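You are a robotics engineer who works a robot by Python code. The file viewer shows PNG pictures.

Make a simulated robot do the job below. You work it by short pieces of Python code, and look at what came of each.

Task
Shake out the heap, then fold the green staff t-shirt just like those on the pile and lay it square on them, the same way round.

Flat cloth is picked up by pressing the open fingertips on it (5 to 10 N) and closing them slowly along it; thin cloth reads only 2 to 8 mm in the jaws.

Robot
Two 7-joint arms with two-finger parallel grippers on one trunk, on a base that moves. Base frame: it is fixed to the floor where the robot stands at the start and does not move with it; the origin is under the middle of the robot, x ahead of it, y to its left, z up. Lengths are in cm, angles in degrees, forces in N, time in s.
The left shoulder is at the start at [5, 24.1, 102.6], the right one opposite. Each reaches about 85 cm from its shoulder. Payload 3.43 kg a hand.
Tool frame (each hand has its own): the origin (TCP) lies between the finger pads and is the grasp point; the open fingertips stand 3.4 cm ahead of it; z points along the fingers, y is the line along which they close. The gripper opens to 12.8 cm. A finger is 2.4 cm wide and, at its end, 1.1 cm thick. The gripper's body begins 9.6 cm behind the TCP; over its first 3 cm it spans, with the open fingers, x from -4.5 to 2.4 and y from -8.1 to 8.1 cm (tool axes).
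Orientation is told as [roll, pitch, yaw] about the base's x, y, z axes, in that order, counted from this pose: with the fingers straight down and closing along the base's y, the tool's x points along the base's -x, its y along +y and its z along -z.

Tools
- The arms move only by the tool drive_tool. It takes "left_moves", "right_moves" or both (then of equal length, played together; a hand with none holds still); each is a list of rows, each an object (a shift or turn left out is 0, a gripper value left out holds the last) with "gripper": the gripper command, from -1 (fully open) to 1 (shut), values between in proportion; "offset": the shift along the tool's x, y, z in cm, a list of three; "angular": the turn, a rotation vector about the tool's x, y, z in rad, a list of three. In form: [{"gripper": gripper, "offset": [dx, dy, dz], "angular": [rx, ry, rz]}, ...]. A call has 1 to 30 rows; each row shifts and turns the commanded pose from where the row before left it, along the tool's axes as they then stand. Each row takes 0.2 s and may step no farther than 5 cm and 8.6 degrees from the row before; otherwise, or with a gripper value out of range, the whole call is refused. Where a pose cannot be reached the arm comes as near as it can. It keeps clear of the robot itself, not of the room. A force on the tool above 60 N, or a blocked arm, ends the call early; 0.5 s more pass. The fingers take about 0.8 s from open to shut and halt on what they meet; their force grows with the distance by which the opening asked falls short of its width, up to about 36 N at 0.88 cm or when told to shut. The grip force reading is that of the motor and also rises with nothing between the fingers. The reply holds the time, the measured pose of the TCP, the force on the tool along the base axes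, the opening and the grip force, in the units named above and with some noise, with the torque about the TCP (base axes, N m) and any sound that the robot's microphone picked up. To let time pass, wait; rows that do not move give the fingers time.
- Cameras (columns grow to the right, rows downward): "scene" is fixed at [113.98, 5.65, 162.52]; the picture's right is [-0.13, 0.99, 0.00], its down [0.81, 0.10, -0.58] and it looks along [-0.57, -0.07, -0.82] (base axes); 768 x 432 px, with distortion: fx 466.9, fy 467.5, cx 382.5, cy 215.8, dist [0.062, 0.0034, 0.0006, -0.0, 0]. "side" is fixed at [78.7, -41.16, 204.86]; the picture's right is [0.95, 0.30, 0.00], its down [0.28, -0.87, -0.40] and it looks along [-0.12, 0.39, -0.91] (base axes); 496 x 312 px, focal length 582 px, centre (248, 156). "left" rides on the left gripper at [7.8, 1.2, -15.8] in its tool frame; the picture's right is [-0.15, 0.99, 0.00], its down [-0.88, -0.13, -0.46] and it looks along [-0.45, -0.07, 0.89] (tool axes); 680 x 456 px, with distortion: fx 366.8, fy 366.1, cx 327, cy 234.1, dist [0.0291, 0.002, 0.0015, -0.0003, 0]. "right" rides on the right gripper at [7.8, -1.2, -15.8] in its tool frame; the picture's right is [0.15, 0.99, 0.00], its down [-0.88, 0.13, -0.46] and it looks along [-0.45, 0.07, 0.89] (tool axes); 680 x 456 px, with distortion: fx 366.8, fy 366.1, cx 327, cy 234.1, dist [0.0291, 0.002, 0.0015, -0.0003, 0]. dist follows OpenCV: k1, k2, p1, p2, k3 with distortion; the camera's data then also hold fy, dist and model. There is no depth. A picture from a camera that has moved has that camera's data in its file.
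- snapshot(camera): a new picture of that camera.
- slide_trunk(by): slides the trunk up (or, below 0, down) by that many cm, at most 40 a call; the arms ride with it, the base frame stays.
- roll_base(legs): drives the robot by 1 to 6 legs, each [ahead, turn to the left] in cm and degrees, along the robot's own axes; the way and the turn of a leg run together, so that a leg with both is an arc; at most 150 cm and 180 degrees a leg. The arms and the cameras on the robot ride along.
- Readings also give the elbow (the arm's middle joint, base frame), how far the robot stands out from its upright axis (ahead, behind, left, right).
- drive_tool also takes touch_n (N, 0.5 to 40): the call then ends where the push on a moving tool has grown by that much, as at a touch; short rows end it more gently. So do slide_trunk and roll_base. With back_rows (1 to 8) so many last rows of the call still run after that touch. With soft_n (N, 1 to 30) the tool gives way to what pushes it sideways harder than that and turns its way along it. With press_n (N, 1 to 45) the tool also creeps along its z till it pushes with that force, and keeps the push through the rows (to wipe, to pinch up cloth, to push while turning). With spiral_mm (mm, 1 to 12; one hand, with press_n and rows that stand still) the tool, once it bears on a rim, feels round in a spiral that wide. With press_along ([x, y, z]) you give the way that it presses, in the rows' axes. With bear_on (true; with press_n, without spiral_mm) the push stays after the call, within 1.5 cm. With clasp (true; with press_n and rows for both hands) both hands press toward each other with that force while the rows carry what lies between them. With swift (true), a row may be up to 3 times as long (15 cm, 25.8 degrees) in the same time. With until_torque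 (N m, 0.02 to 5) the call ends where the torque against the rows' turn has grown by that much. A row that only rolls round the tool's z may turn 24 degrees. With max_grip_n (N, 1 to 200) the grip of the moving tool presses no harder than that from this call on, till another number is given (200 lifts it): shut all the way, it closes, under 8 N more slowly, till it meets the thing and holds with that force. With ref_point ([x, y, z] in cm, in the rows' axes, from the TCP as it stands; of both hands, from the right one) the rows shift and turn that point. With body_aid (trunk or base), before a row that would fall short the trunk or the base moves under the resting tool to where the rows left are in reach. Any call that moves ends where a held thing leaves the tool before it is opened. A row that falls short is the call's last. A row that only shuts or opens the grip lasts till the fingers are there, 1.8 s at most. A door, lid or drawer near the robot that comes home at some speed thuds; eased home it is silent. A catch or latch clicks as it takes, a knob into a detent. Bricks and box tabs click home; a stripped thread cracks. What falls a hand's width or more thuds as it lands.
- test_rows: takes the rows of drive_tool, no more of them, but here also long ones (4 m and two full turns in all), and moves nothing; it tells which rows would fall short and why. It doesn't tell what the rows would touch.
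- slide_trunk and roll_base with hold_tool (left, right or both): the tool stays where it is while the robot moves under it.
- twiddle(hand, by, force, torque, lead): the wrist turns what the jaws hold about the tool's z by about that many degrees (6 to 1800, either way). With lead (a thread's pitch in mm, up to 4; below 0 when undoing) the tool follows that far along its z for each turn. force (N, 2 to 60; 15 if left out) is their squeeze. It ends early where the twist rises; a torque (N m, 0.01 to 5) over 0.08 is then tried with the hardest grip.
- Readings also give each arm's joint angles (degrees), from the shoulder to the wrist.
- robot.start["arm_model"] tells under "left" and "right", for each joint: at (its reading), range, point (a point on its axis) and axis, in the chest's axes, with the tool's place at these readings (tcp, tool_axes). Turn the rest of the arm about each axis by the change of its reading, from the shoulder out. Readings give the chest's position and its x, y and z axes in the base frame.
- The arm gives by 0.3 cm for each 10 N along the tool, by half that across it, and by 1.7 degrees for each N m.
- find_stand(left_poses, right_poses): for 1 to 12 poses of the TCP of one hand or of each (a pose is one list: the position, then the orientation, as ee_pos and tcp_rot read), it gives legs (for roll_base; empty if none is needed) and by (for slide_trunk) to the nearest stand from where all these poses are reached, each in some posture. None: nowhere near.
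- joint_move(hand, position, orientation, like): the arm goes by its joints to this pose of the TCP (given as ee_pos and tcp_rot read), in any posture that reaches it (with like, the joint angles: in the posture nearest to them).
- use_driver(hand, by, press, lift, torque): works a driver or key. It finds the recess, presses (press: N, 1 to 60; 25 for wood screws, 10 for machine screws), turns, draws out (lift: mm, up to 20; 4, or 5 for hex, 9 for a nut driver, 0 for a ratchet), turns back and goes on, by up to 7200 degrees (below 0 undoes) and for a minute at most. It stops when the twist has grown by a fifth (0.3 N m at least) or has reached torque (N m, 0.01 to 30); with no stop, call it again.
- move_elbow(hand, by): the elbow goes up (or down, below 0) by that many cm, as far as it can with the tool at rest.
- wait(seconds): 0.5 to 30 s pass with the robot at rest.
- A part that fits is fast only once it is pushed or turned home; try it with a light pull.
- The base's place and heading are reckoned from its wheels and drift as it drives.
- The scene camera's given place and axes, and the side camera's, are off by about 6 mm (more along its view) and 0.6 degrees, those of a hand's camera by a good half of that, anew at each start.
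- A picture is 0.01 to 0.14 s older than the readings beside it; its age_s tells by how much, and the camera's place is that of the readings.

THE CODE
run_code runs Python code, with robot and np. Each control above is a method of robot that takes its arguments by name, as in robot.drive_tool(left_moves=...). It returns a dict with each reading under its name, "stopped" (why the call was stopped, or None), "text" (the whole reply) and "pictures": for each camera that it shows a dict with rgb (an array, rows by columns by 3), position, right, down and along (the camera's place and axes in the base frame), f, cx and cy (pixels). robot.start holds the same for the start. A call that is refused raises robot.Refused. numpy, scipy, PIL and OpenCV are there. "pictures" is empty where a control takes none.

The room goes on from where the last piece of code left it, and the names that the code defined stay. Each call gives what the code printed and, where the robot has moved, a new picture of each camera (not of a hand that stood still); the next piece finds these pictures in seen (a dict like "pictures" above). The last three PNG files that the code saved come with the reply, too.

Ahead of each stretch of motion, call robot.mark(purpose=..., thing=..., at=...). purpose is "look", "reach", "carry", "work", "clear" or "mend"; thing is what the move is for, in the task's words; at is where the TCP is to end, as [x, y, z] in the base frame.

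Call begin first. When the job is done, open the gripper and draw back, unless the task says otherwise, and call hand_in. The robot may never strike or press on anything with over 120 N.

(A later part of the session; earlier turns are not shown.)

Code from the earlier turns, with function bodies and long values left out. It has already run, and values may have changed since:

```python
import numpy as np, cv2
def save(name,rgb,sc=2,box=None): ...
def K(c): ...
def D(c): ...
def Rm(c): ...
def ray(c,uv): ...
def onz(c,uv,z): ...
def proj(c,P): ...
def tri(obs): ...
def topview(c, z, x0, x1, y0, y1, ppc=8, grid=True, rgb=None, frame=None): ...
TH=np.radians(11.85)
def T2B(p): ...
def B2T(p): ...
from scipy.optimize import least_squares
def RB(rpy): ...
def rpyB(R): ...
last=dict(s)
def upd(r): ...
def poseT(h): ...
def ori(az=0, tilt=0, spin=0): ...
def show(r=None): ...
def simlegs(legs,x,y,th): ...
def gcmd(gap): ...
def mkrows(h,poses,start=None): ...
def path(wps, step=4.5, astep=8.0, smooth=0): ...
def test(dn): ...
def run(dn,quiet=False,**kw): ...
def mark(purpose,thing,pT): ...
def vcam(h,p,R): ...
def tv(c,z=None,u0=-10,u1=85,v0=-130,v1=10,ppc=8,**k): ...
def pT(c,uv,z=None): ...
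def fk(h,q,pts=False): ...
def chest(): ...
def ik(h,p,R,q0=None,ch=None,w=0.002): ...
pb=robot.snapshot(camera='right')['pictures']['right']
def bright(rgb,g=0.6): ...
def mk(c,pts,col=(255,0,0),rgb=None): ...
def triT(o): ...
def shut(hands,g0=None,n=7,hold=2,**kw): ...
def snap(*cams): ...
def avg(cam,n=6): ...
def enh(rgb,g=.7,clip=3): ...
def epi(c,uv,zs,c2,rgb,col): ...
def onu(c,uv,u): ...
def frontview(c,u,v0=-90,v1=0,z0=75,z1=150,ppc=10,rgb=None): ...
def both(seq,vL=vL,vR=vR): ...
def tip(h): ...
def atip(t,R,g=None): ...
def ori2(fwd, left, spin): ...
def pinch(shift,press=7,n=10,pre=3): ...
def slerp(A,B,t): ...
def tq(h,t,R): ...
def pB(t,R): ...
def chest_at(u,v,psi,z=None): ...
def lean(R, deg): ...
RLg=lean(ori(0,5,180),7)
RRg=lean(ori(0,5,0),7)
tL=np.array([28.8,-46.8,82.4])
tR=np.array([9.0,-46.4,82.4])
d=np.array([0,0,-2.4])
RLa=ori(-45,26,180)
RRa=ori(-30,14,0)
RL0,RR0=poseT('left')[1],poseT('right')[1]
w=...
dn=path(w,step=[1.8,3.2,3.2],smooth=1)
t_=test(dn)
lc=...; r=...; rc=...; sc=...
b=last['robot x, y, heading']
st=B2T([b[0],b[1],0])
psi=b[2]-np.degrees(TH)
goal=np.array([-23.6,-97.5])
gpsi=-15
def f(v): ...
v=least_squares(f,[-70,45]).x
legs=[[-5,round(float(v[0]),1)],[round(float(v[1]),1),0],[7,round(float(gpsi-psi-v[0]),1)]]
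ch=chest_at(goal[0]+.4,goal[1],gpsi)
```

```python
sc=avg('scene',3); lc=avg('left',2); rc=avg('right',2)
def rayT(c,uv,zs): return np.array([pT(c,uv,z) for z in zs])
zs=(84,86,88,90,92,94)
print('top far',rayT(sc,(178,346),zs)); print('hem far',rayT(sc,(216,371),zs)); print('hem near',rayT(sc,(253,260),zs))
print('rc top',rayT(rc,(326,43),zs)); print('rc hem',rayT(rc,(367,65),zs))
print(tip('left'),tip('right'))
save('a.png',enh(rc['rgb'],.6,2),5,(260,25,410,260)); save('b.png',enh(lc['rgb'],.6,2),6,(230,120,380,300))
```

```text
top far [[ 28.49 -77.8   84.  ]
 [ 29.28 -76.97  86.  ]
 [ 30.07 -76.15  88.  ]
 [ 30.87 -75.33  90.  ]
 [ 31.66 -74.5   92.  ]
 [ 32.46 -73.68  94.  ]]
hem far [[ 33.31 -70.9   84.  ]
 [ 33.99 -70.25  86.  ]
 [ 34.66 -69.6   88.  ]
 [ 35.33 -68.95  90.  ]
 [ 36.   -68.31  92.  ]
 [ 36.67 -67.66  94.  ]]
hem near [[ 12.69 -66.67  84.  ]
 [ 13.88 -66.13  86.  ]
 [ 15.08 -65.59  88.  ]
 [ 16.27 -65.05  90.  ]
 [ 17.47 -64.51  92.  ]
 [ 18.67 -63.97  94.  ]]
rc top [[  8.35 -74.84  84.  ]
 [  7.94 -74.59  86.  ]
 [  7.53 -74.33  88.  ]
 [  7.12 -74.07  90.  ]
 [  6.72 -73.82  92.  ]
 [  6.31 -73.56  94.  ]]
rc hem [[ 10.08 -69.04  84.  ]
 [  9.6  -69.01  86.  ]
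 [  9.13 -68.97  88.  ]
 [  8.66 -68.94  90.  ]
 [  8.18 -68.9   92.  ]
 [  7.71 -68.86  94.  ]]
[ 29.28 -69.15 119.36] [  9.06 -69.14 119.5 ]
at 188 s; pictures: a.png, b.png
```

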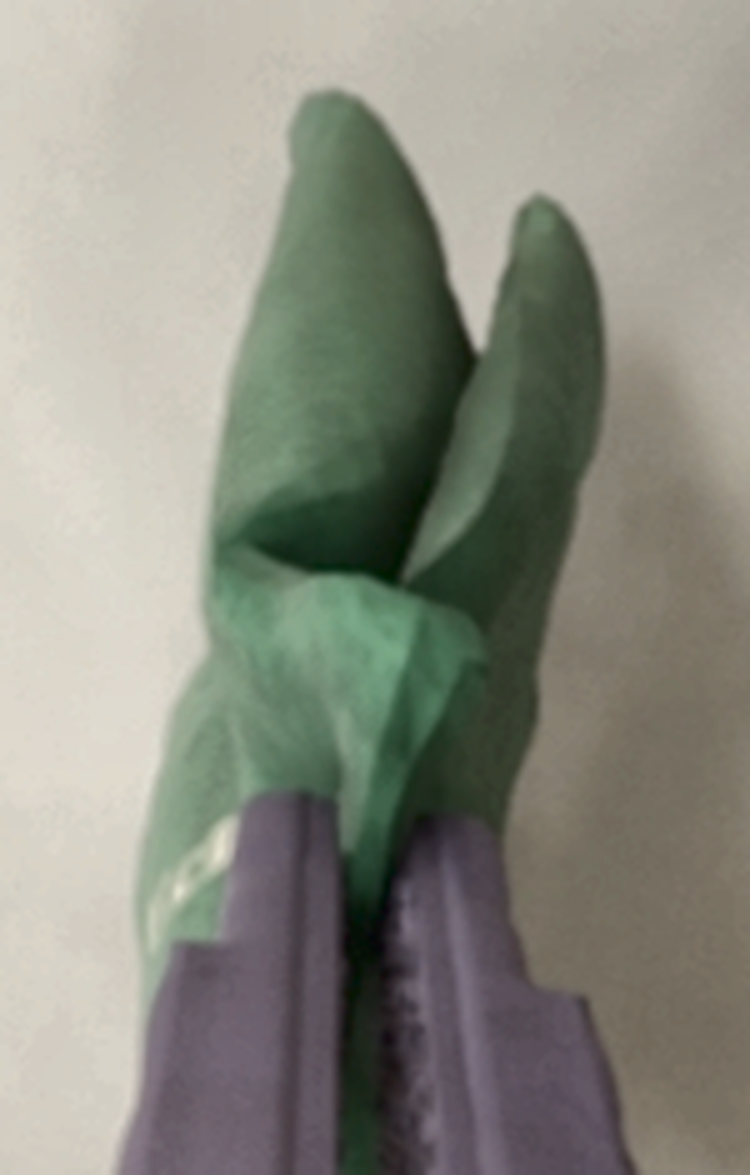

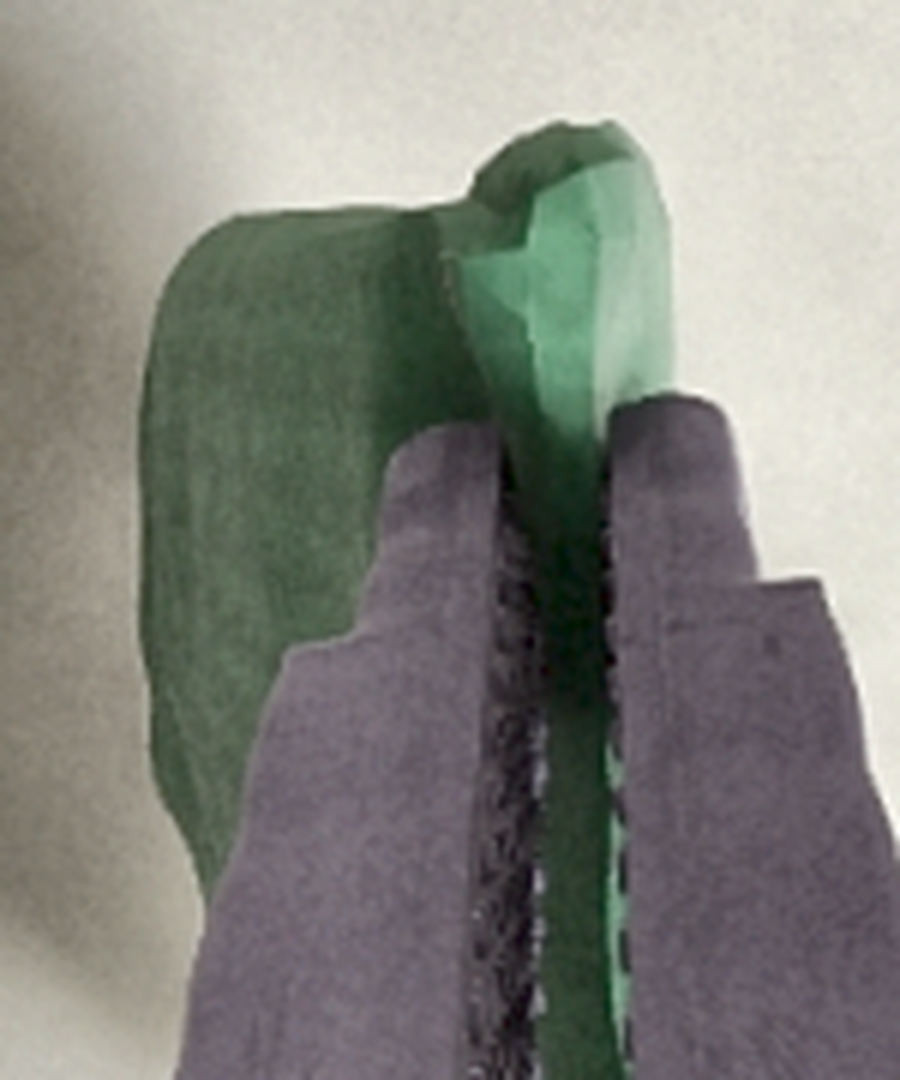

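```python
mark('carry','folded green staff t-shirt',[30,-116,122.4])
r=robot.roll_base(legs=legs); show(r); print(tip('left'),tip('right'))
```

```text
stopped: None
left T [  27.74 -115.56  122.5 ] rpyT [  18.8    17.8  -174.35] F [1.6, 1.7, -1.7] gap 0.77 gf 12.0 q [118.4, 7.8, -92.5, 69.6, -79.5, 80.5, 82.5] elbT [ 13.28 -80.13 137.2 ]
right T [   7.94 -117.15  122.92] rpyT [ -7.1  -11.8    3.35] F [0.1, -0.4, -0.4] gap 0.59 gf 27.2 q [125.7, 31.0, -84.3, 109.3, -66.4, 102.1, -118.1] elbT [  -9.67 -140.81  138.8 ]
t 197.2 baseT [-25.   -96.38] -16.45 chest z 122.57
[  28.83 -116.55  119.44] [   8.66 -117.53  119.62]
at 197 s; pictures: scene, right, left, side
```

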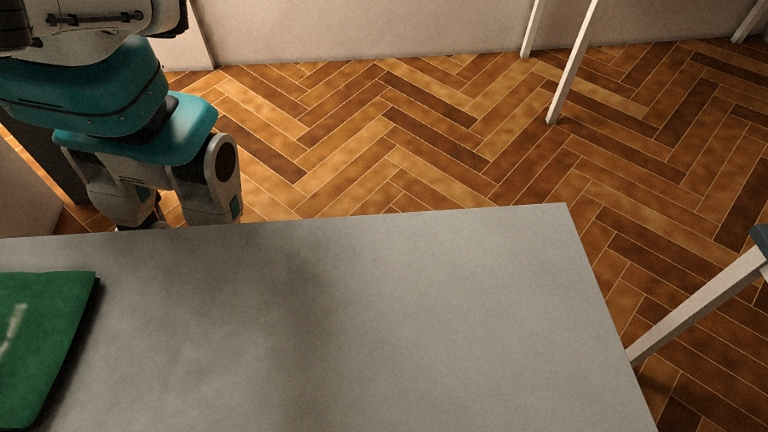

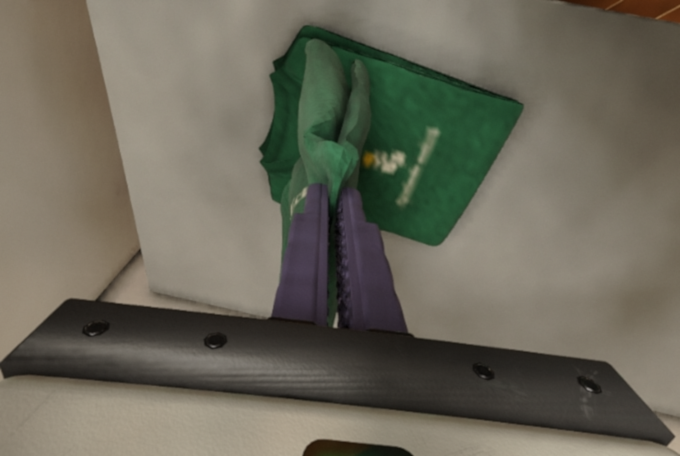

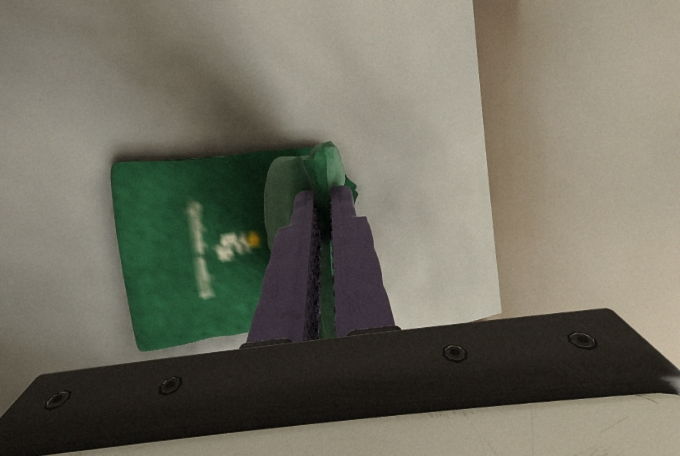

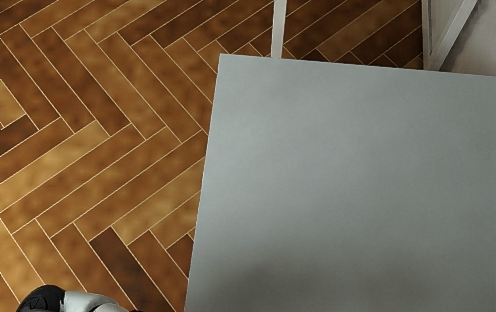

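```python
lc,rc=snap('left','right')
save('a.png',np.hstack([tv(c,82.5,0,48,-142,-90,14,rgb=bright(c['rgb'],.7)) for c in (lc,rc)]),1)
for n,o in (('near fold',[(lc,(138,351)),(rc,(523,104))]),('far fold',[(lc,(112,165)),(rc,(438,245))]),('flower',[(lc,(254,239)),(rc,(369,159))]),('tip far',[(lc,(358,190)),(rc,(260,149))])): print(n,triT(o))
print(pT(rc,[(523,104),(438,245),(369,159),(274,63),(260,149)],82.5)); print(pT(lc,[(138,351),(112,165),(254,239)],82.5))
print(pT(pb,[(245.5,19),(456,96),(321,181),(251,245),(331,263)],82.5))
```

```text
near fold (array([ 10.28, -95.66,  83.62]), [0.29, 0.29])
far fold (array([ 36.25, -97.59,  83.82]), [0.23, 0.23])
flower (array([  23.1 , -113.84,   83.71]), [0.02, 0.02])
tip far (array([  27.81, -132.41,   80.04]), [0.15, 0.15])
[[  10.59  -95.52   82.5 ]
 [  37.22  -97.36   82.5 ]
 [  23.69 -113.75   82.5 ]
 [  12.69 -130.38   82.5 ]
 [  26.44 -131.6    82.5 ]]
[[   9.8   -95.04   82.5 ]
 [  36.37  -97.03   82.5 ]
 [  22.95 -113.91   82.5 ]]
[[  12.32  -97.1    82.5 ]
 [  38.96  -99.24   82.5 ]
 [  25.3  -115.86   82.5 ]
 [  16.3  -132.03   82.5 ]
 [  30.97 -132.59   82.5 ]]
at 200 s; pictures: a.png
```

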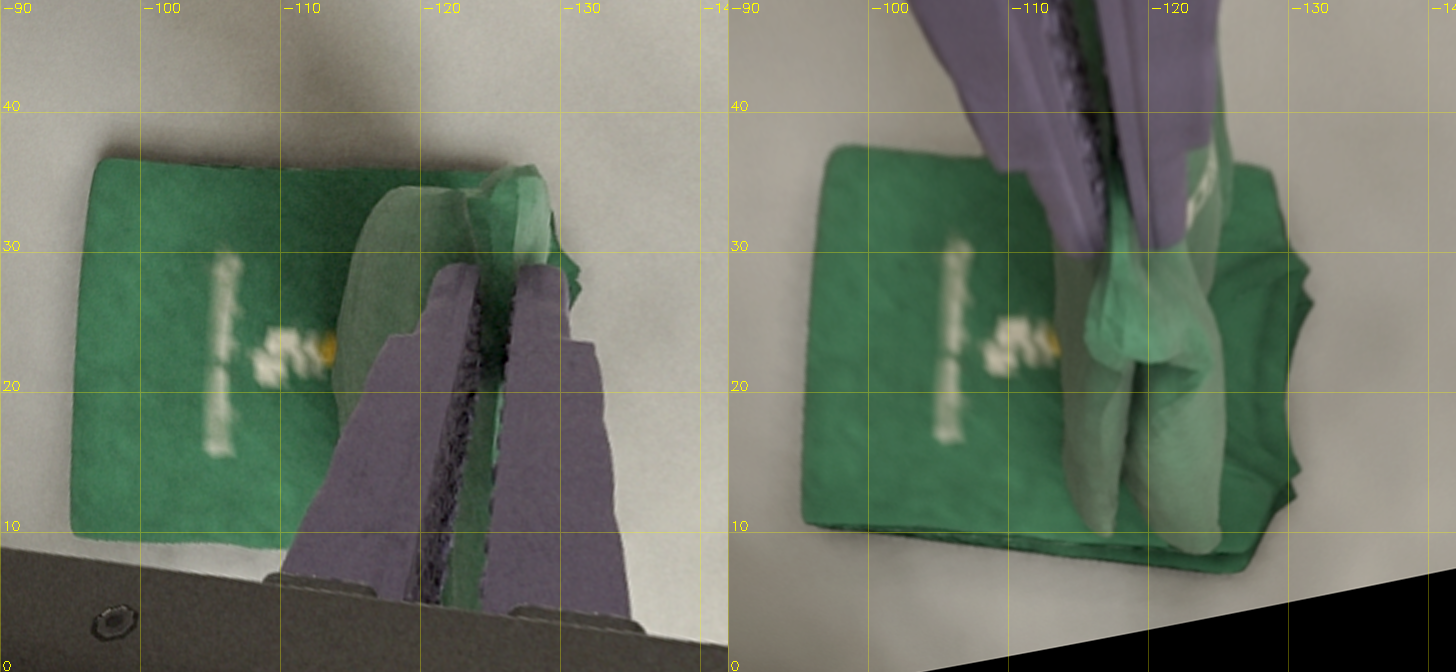

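```python
def hands(v,z,lnL,lnR,uL=6,uR=4,du=0,half=10.1):
    uc=23.4+(v+99.6)*0.047+du
    return atip([uc+half,v-0.5,z],lean(ori(-3,uL,177),lnL)),atip([uc-half,v+0.5,z],lean(ori(-3,uR,-3),lnR))
keys=[hands(-128.5,118.5,38,30,10,3,-0.5),hands(-127.8,114.8,38,30,10,3,-0.5),hands(-119.5,106.5,34,28,8,3,-0.3)]
keys2=[hands(-108,95,26,20,6,4),hands(-100.5,86.8,18,14,5,5)]
w={'left':[k[0] for k in keys+keys2],'right':[k[1] for k in keys+keys2]}
t_=test(path(w,step=3.5))
w={'left':[k[0] for k in keys],'right':[k[1] for k in keys]}
dn=path(w,step=[2.2,1.5,2.2],astep=5,smooth=1)
if 'every row' in t_['text']:
    mark('carry','folded green staff t-shirt onto the pile',keys2[-1][0][0]); r=run(dn)
    lc,rc=snap('left','right')
    save('a.png',bright(lc['rgb'],.7),2); save('b.png',bright(rc['rgb'],.7),2)
```

```text
19 rows: every row is in reach
stopped: None
left T [  31.95 -118.09  109.35] rpyT [ 34.     8.1  177.05] F [-0.2, -0.3, 0.5] gap 0.77 gf 12.4 q [96.2, 14.4, -88.6, 66.7, -77.7, 61.0, 61.7] elbT [ 17.18 -77.58 125.9 ]
right T [  11.93 -117.38  109.44] rpyT [-28.    -3.1   -2.85] F [-0.5, -1.8, 0.6] gap 0.59 gf 27.7 q [127.0, 7.7, -115.3, 101.2, -69.1, 92.2, -112.2] elbT [  -3.47 -130.26  140.6 ]
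t 203.7 baseT [-25.   -96.38] -16.45 chest z 122.61
at 204 s; pictures: scene, right, left, side, a.png, b.png
```

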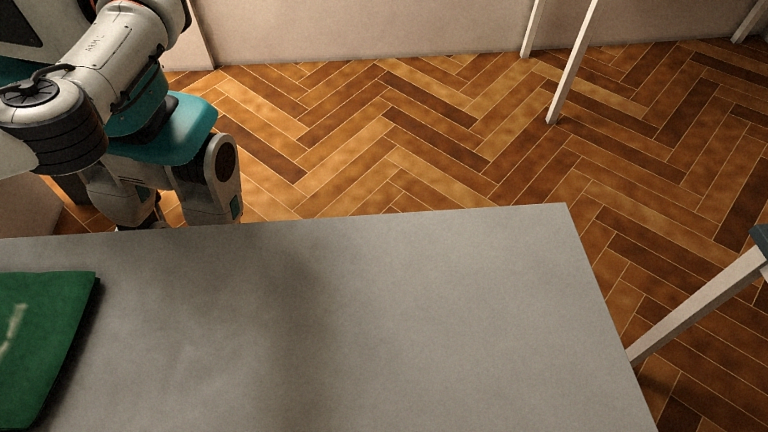

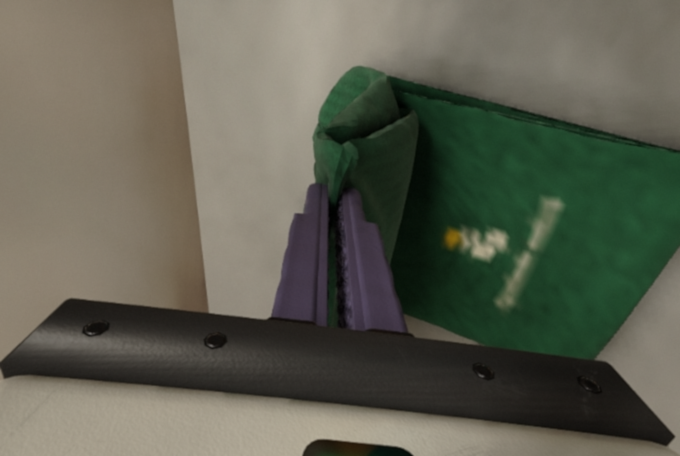

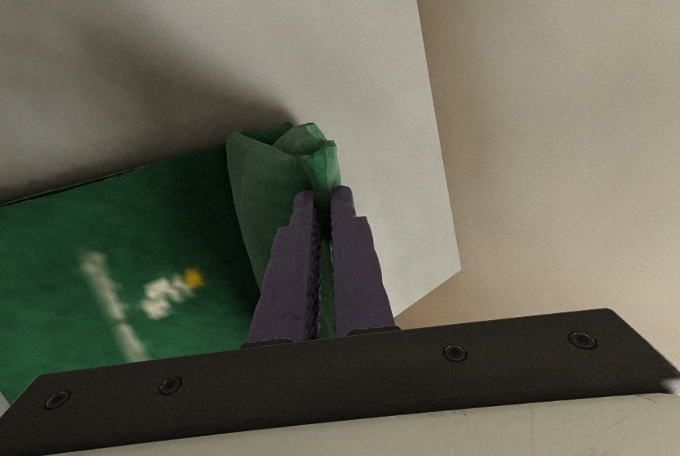

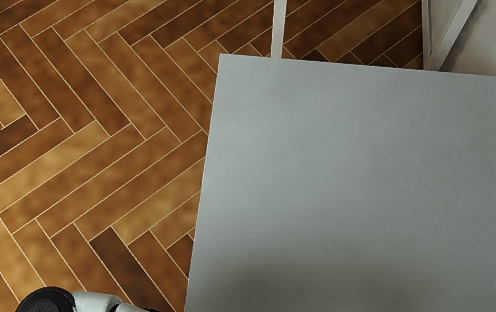

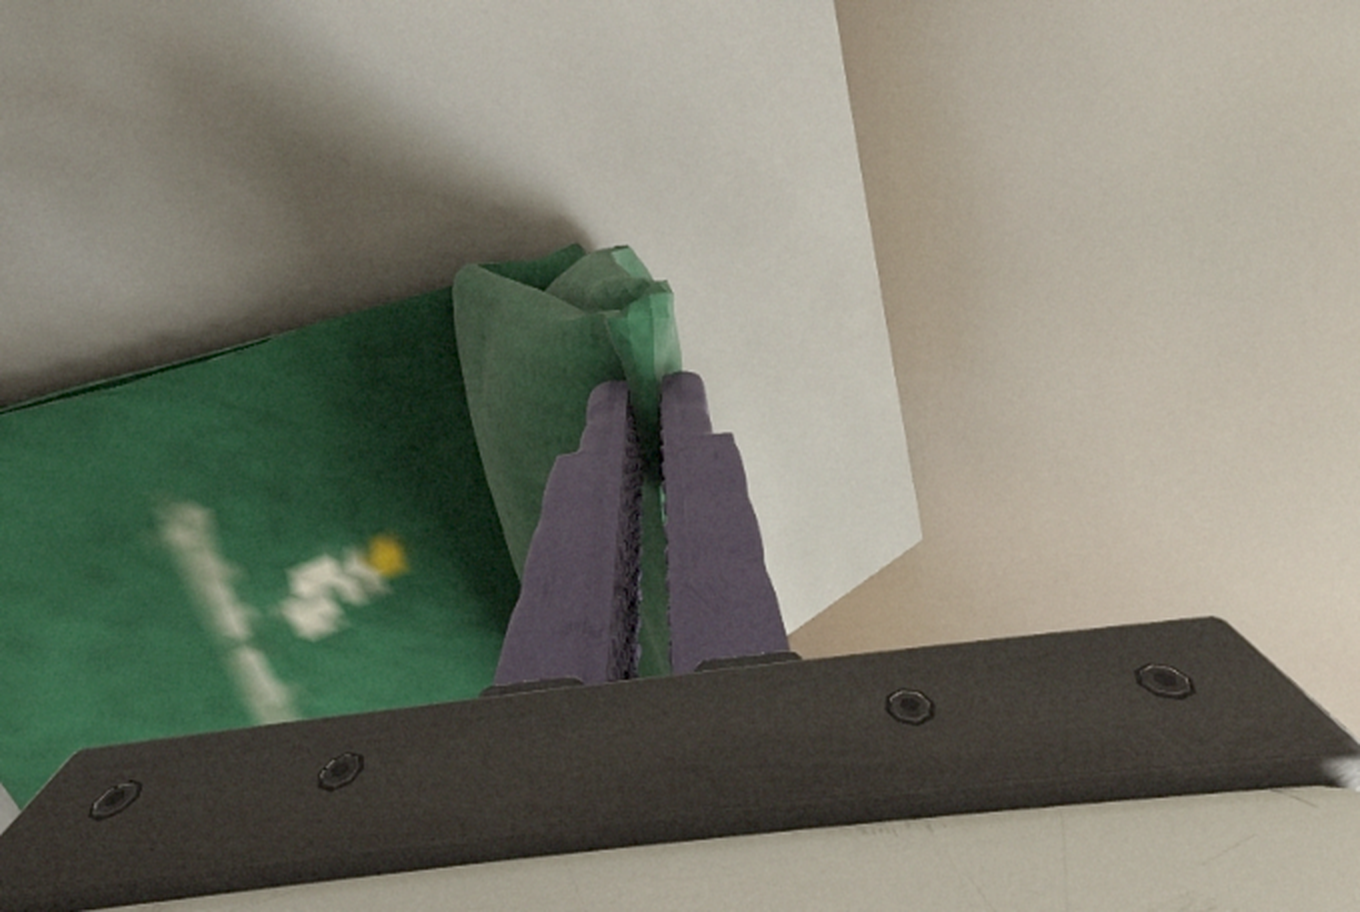

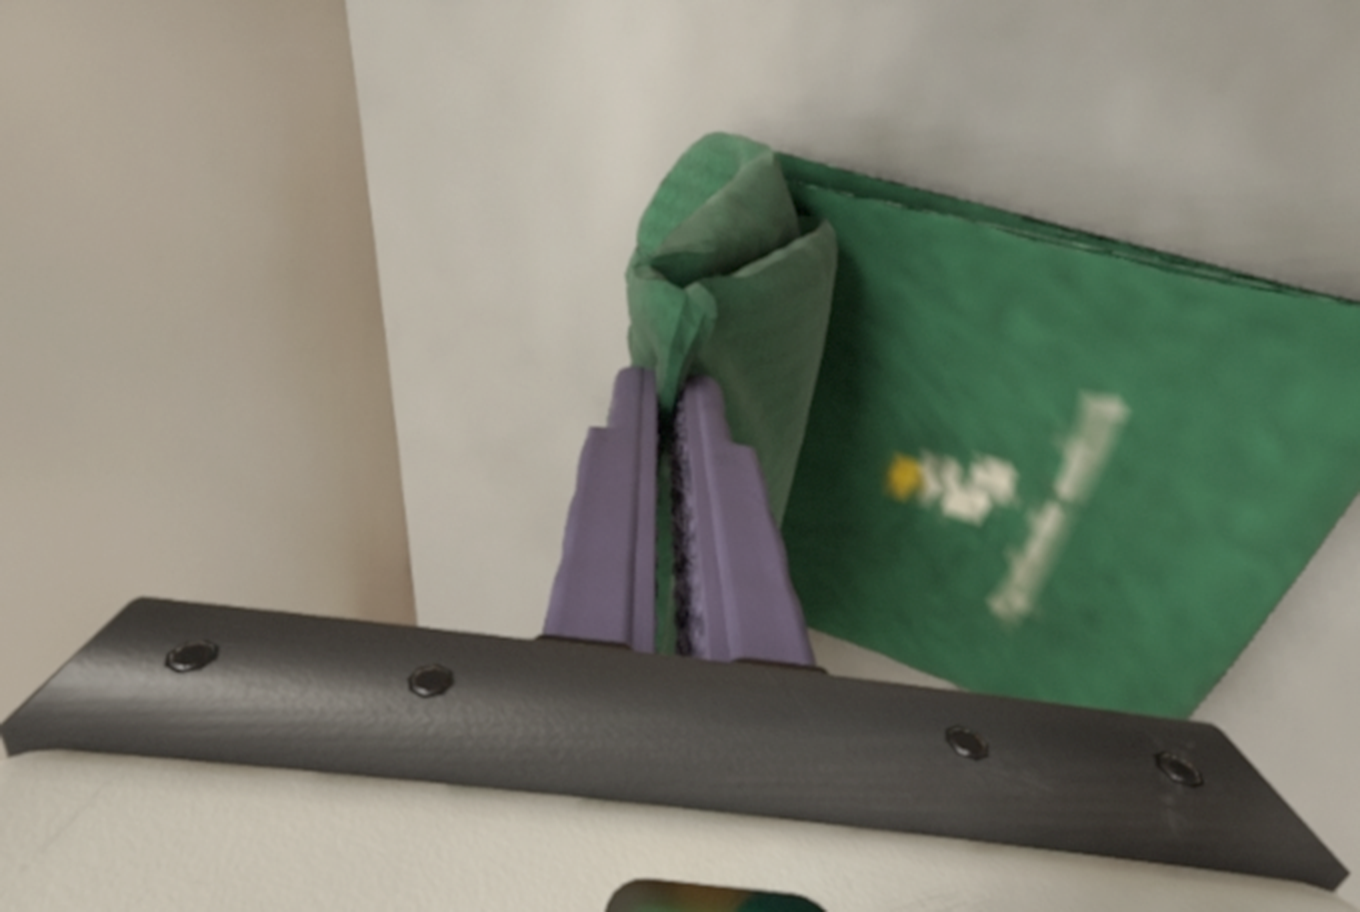

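```python
keys2=[hands(-110,97,26,20,6,4),hands(-102.5,88.5,18,14,5,5)]
w={'left':[k[0] for k in keys2],'right':[k[1] for k in keys2]}
dn=path(w,step=[2.4,2.0],astep=5,smooth=1)
r=run(dn)
lc,rc,sc=snap('left','right','scene')
save('a.png',np.hstack([tv(c,84.5,0,48,-142,-90,14,rgb=bright(c['rgb'],.7)) for c in (lc,rc)]),1)
save('b.png',bright(sc['rgb'],.6),4,(0,200,200,432))
```

```text
stopped: None
left T [  33.13 -102.     91.78] rpyT [ 18.1    5.   177.15] F [0.6, -0.5, -0.7] gap 0.73 gf 12.5 q [85.9, 30.3, -99.2, 77.7, -86.0, 60.1, 58.7] elbT [ 16.93 -69.05 120.3 ]
right T [  12.92 -101.17   91.81] rpyT [-14.1   -4.7   -3.25] F [-1.1, -1.4, 0.0] gap 0.59 gf 26.9 q [104.7, -13.9, -118.7, 87.3, -79.2, 72.9, -97.0] elbT [   3.21 -120.32  129.2 ]
t 208.9 baseT [-25.   -96.38] -16.45 chest z 122.64
at 209 s; pictures: scene, right, left, side, a.png, b.png
```

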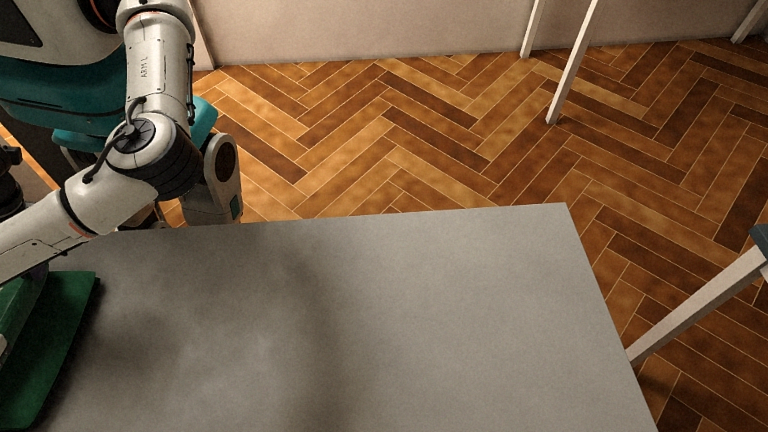

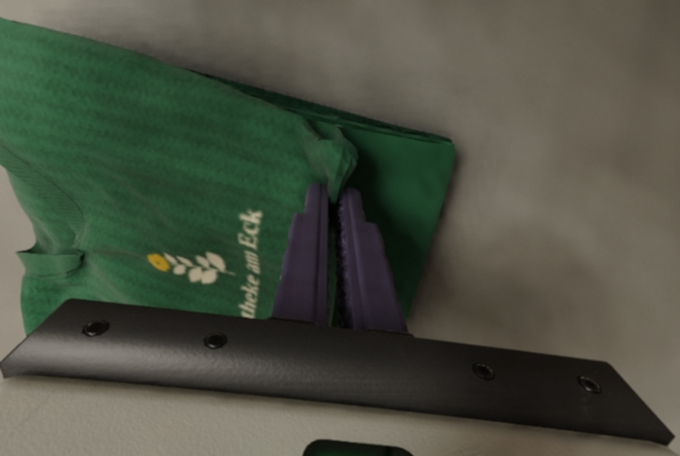

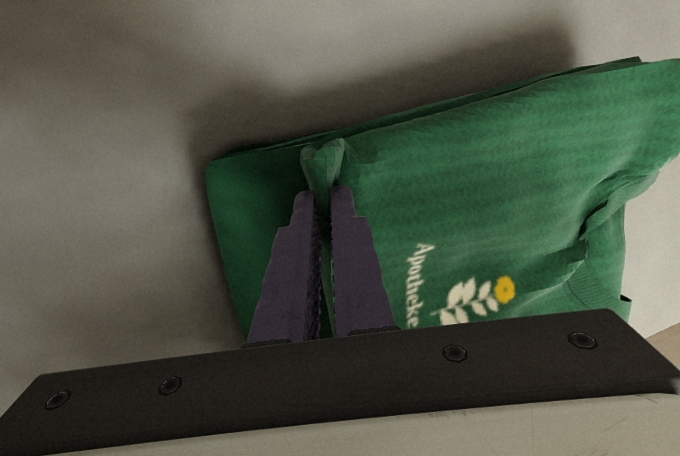

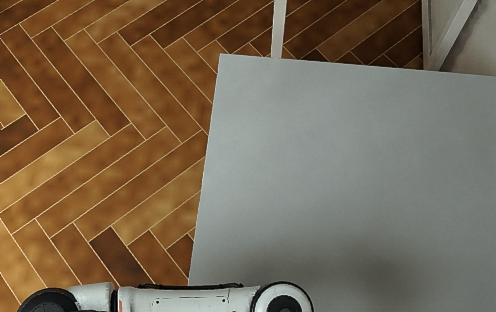

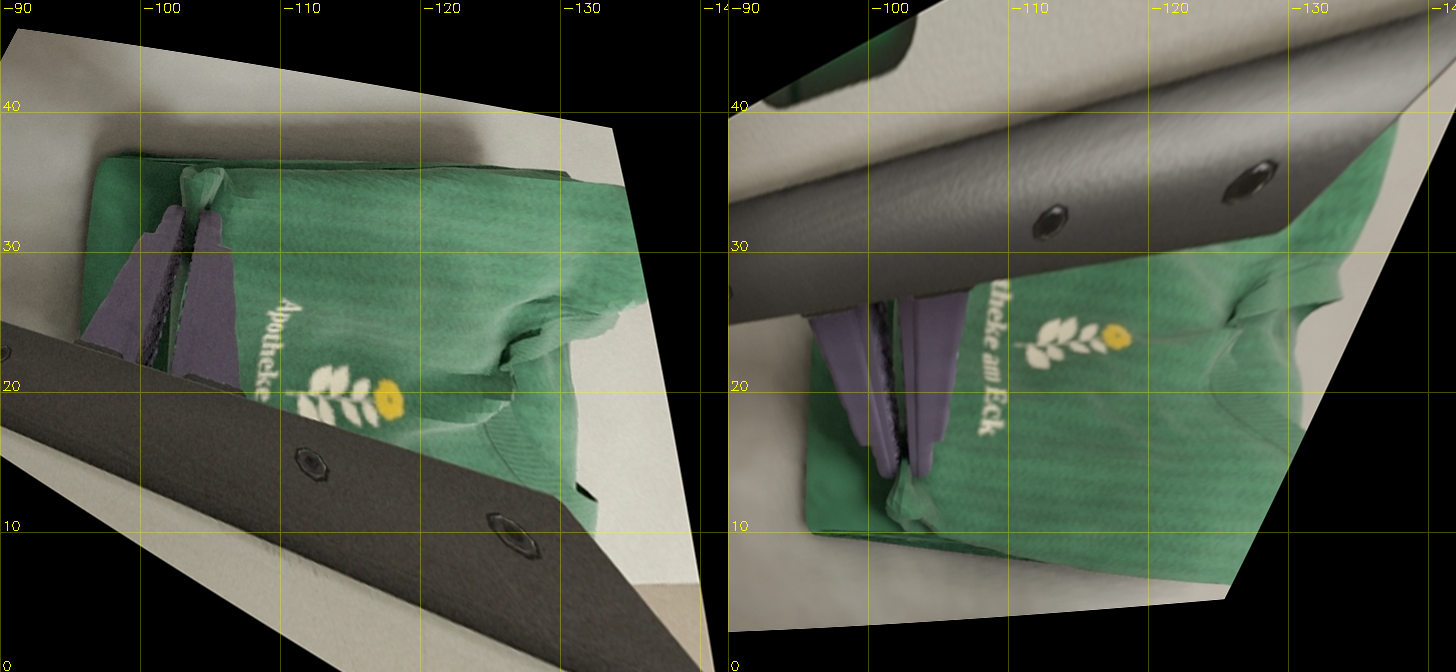

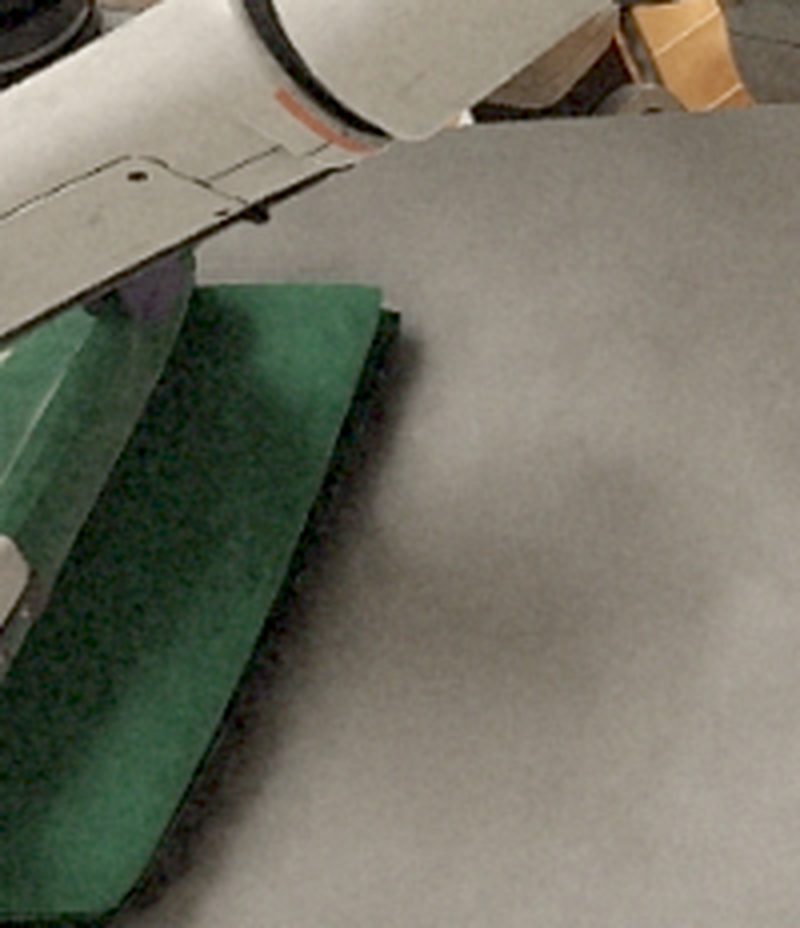

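```python
keys3=[hands(-100.3,86.8,20,16,5,5,0.5),hands(-99.2,85.5,20,16,5,5,0.7)]
w={'left':[k[0] for k in keys3],'right':[k[1] for k in keys3]}
dn=path(w,step=1.0,astep=5); t_=test(dn)
if 'every row' in t_['text']:
    r=run(dn)
    lc,rc,sc=snap('left','right','scene')
    save('a.png',np.hstack([tv(c,85,0,48,-142,-90,14,rgb=bright(c['rgb'],.7)) for c in (lc,rc)]),1)
    save('b.png',bright(sc['rgb'],.6),4,(0,200,200,432))
    print(tip('left'),tip('right'))
```

```text
6 rows: every row is in reach
stopped: None
left T [ 33.97 -98.52  88.7 ] rpyT [ 20.2    4.9  176.85] F [1.0, -0.5, 0.9] gap 0.77 gf 12.9 q [81.8, 35.4, -98.8, 77.6, -85.2, 56.2, 51.9] elbT [ 16.17 -66.33 118.5 ]
right T [ 13.75 -97.75  88.78] rpyT [-16.1   -5.3   -2.85] F [-0.6, -2.8, 1.2] gap 0.59 gf 27.4 q [82.1, -15.8, -103.4, 76.4, -102.6, 92.5, -98.5] elbT [   3.55 -119.17  118.1 ]
t 214.2 baseT [-25.   -96.38] -16.45 chest z 122.55
[ 34.18 -99.7   85.52] [ 14.01 -98.7   85.53]
at 214 s; pictures: scene, right, left, side, a.png, b.png
```

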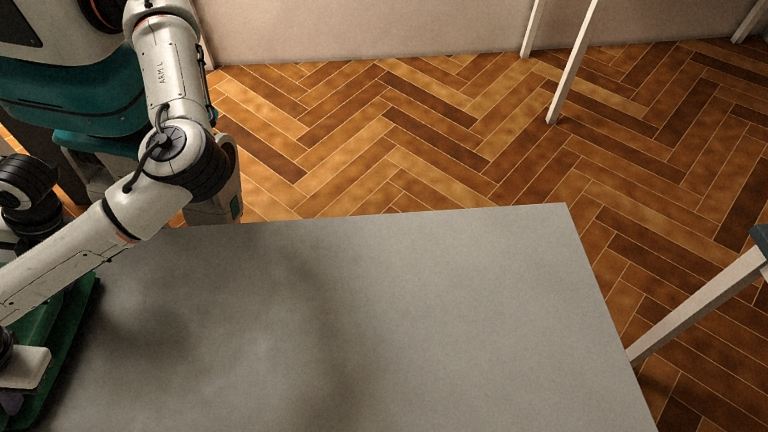

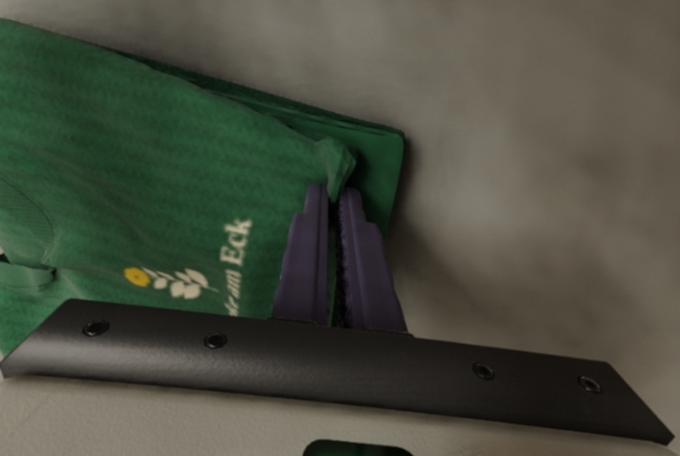

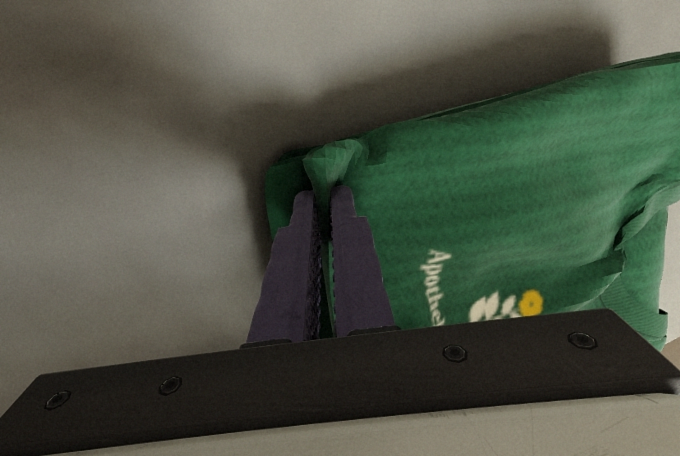

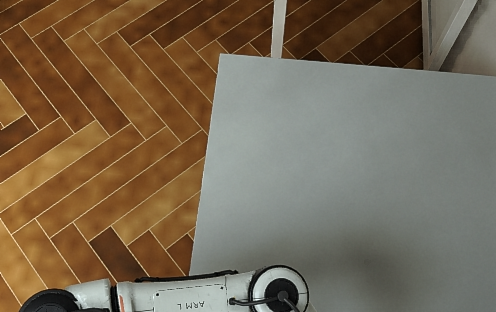

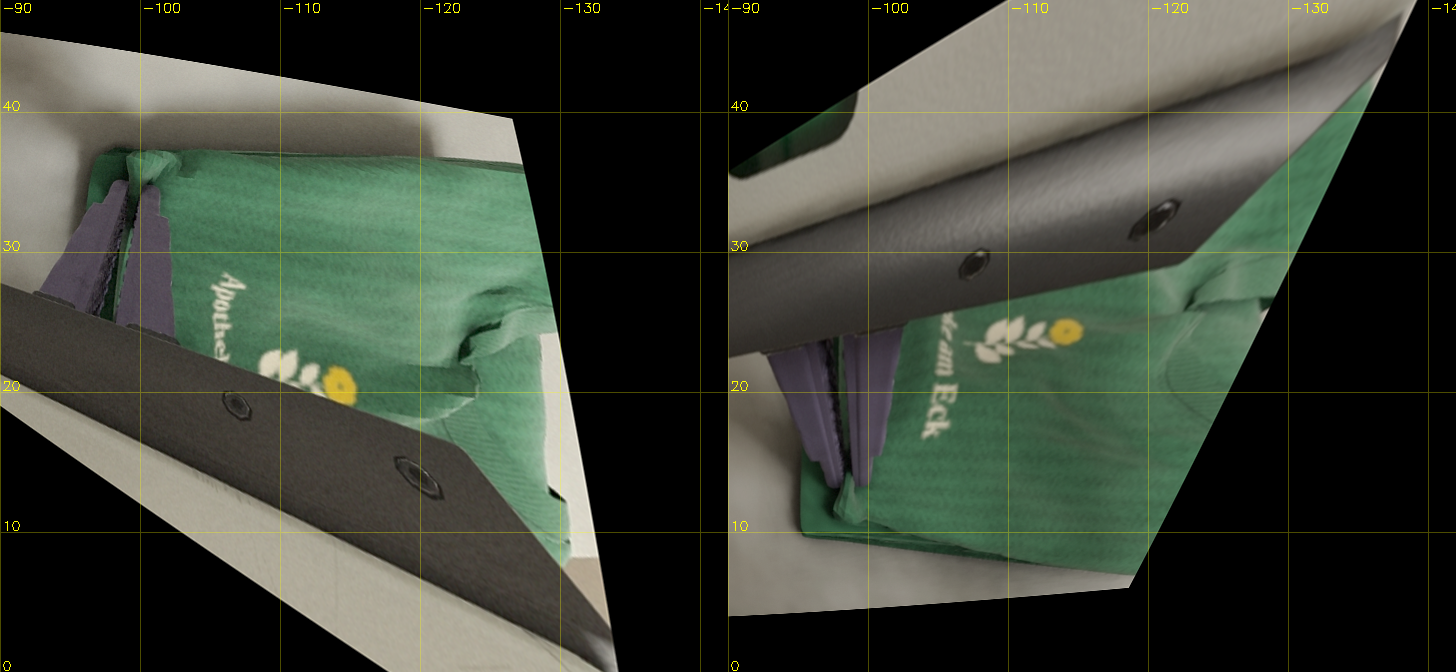

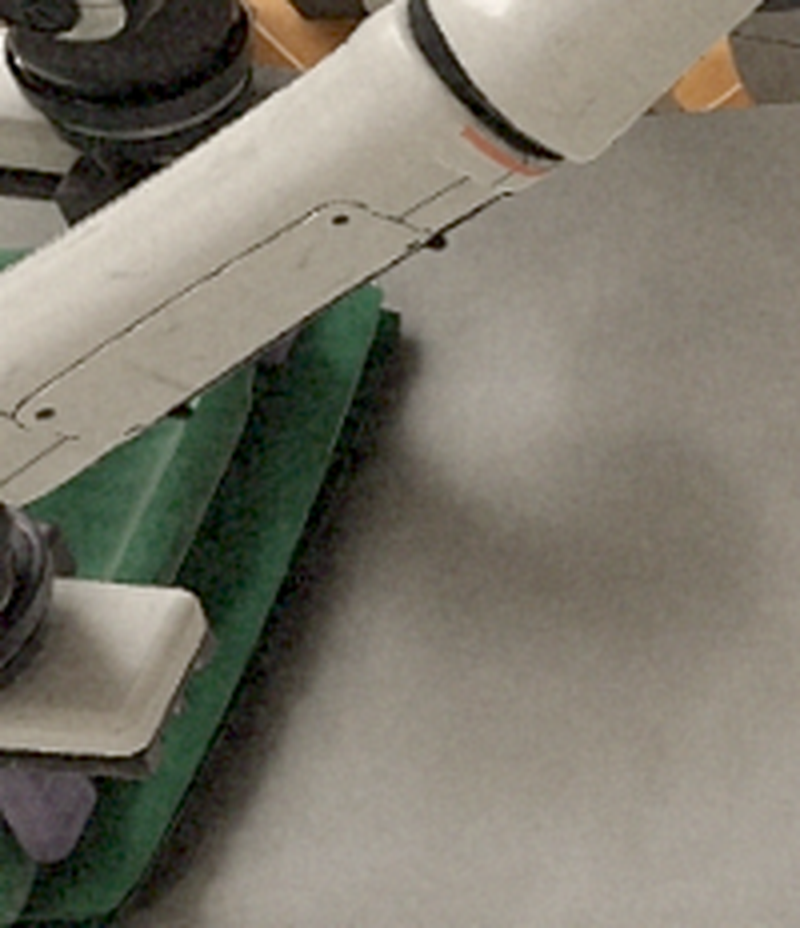

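```python
def hg(k,g): return (k[0][0],k[0][1],g),(k[1][0],k[1][1],g)
seq=[hg(hands(-99.0,85.3,20,16,5,5,0.7),gcmd(1.4)),hg(hands(-98.6,85.3,20,16,5,5,0.7),gcmd(2.4)),hg(hands(-98.1,85.4,20,16,5,5,0.7),gcmd(3.4)),hg(hands(-97.7,85.5,20,16,5,5,0.7),gcmd(3.4)),hg(hands(-97.2,85.7,20,16,5,5,0.7),gcmd(3.4)),
     hg(hands(-96.3,86.1,20,16,5,5,0.7),gcmd(3.4)),hg(hands(-95.3,86.8,20,16,5,5,0.7),gcmd(3.4)),hg(hands(-94.5,88.2,20,16,5,5,0.7),gcmd(3.4)),hg(hands(-94.5,91,20,16,5,5,0.7),gcmd(4))]
dn={'left':[k[0] for k in seq],'right':[k[1] for k in seq]}; t_=test(dn)
if 'every row' in t_['text']:
    mark('clear','green staff t-shirt on the pile',[33,-103,110]); r=run(dn,quiet=True); show(r)
    w={'left':[atip([30,-103,107],ori(-80,22,135),-1.0)],'right':[atip([9,-112,107],ori(0,12,-20),-1.0)]}
    dn=path(w,step=4); t_=test(dn)
    if 'every row' in t_['text']: r=run(dn)
    lc,rc,sc=snap('left','right','scene')
    save('a.png',np.hstack([tv(c,85,0,48,-142,-90,14,rgb=bright(c['rgb'],.7)) for c in (lc,rc)]),1)
    save('b.png',bright(sc['rgb'],.6),4,(0,200,200,432))
```

```text
9 rows: right hand would fall short: row 4, 5, 6, 7, 8 (row 4: the arm would meet the robot's body; short by 0.4 cm and 0.0 degrees; no clear posture reaches the last pose from here; it does with the tool turned by [9.0, 12.0, -2.0] degrees about the base axes; with body_aid the robot looks for a place from which the rows are in reach)
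at 217 s; pictures: scene, side
```

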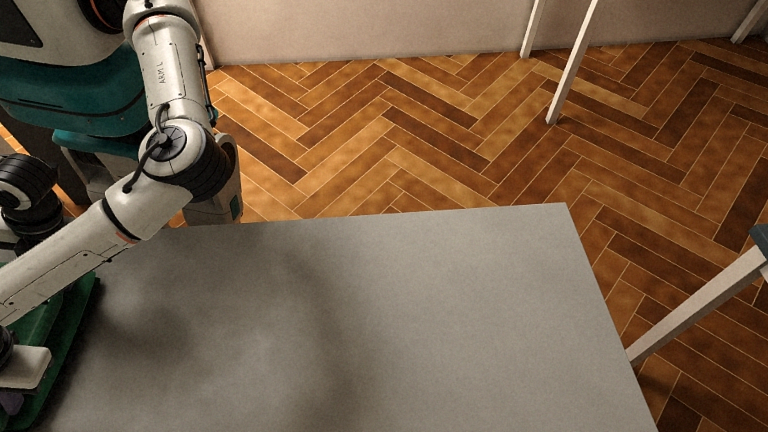

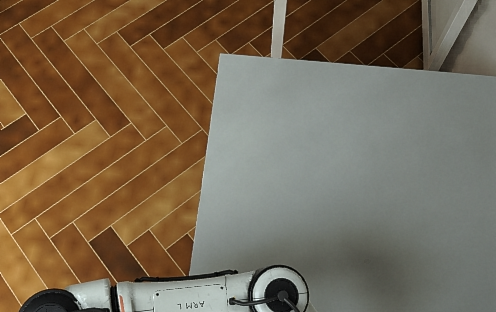

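```python
sq=[(-99.0,85.3,15,1.4),(-98.6,85.3,13.5,2.4),(-98.1,85.4,12,3.4),(-97.7,85.5,10.5,3.4),(-97.2,85.7,9,3.4),(-96.3,86.1,7,3.4),(-95.3,86.8,5,3.4),(-94.5,88.2,3,3.4),(-94.5,91,2,4)]
seq=[hg(hands(v,z,l+4,l,5,5,0.7),gcmd(g)) for v,z,l,g in sq]
dn={'left':[k[0] for k in seq],'right':[k[1] for k in seq]}; t_=test(dn)
if 'every row' in t_['text']:
    mark('clear','green staff t-shirt on the pile',[33,-103,110]); r=run(dn,quiet=True); show(r)
    w={'left':[atip([31,-101,106],ori(-80,24,150),-1.0)],'right':[atip([9,-112,107],ori(0,12,-15),-1.0)]}
    dn=path(w,step=4); t_=test(dn)
    if 'every row' in t_['text']: r=run(dn)
    lc,rc,sc=snap('left','right','scene')
    save('a.png',np.hstack([tv(c,85,0,48,-142,-90,14,rgb=bright(c['rgb'],.7)) for c in (lc,rc)]),1)
    save('b.png',bright(sc['rgb'],.6),4,(0,200,200,432))
```

```text
9 rows: every row is in reach
stopped: None
left T [ 34.24 -94.64  94.28] rpyT [  5.7    4.8  177.15] F [1.4, 0.2, 0.1] gap 3.95 gf 0.1 q [92.5, 33.7, -103.1, 79.7, -87.0, 71.6, 58.9] elbT [ 16.6  -67.24 123.3 ]
right T [ 14.07 -93.88  94.42] rpyT [-1.9  -4.9  -3.15] F [-1.0, -0.4, -0.8] gap 4.03 gf 0.2 q [85.2, -10.8, -93.9, 83.1, -99.5, 87.6, -98.7] elbT [   3.8  -121.88  119.9 ]
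t 220.0 baseT [-25.   -96.38] -16.45 chest z 122.57
7 rows: every row is in reach
stopped: None
left T [ 30.64 -99.6  109.03] rpyT [ 18.7   15.2  152.45] F [2.0, 2.0, -0.1] gap 12.77 gf 0.0 q [100.8, 40.5, -91.1, 90.1, -76.1, 72.6, 35.7] elbT [ 15.2  -63.68 127.2 ]
right T [   8.23 -112.05  110.26] rpyT [  3.3  -11.7  -15.15] F [0.5, 0.7, 0.1] gap 12.81 gf 0.0 q [98.2, 27.1, -76.2, 121.3, -86.5, 98.6, -86.9] elbT [  -3.61 -140.66  127.1 ]
t 222.5 baseT [-25.   -96.38] -16.45 chest z 122.59
at 223 s; pictures: scene, right, left, side, a.png, b.png
```

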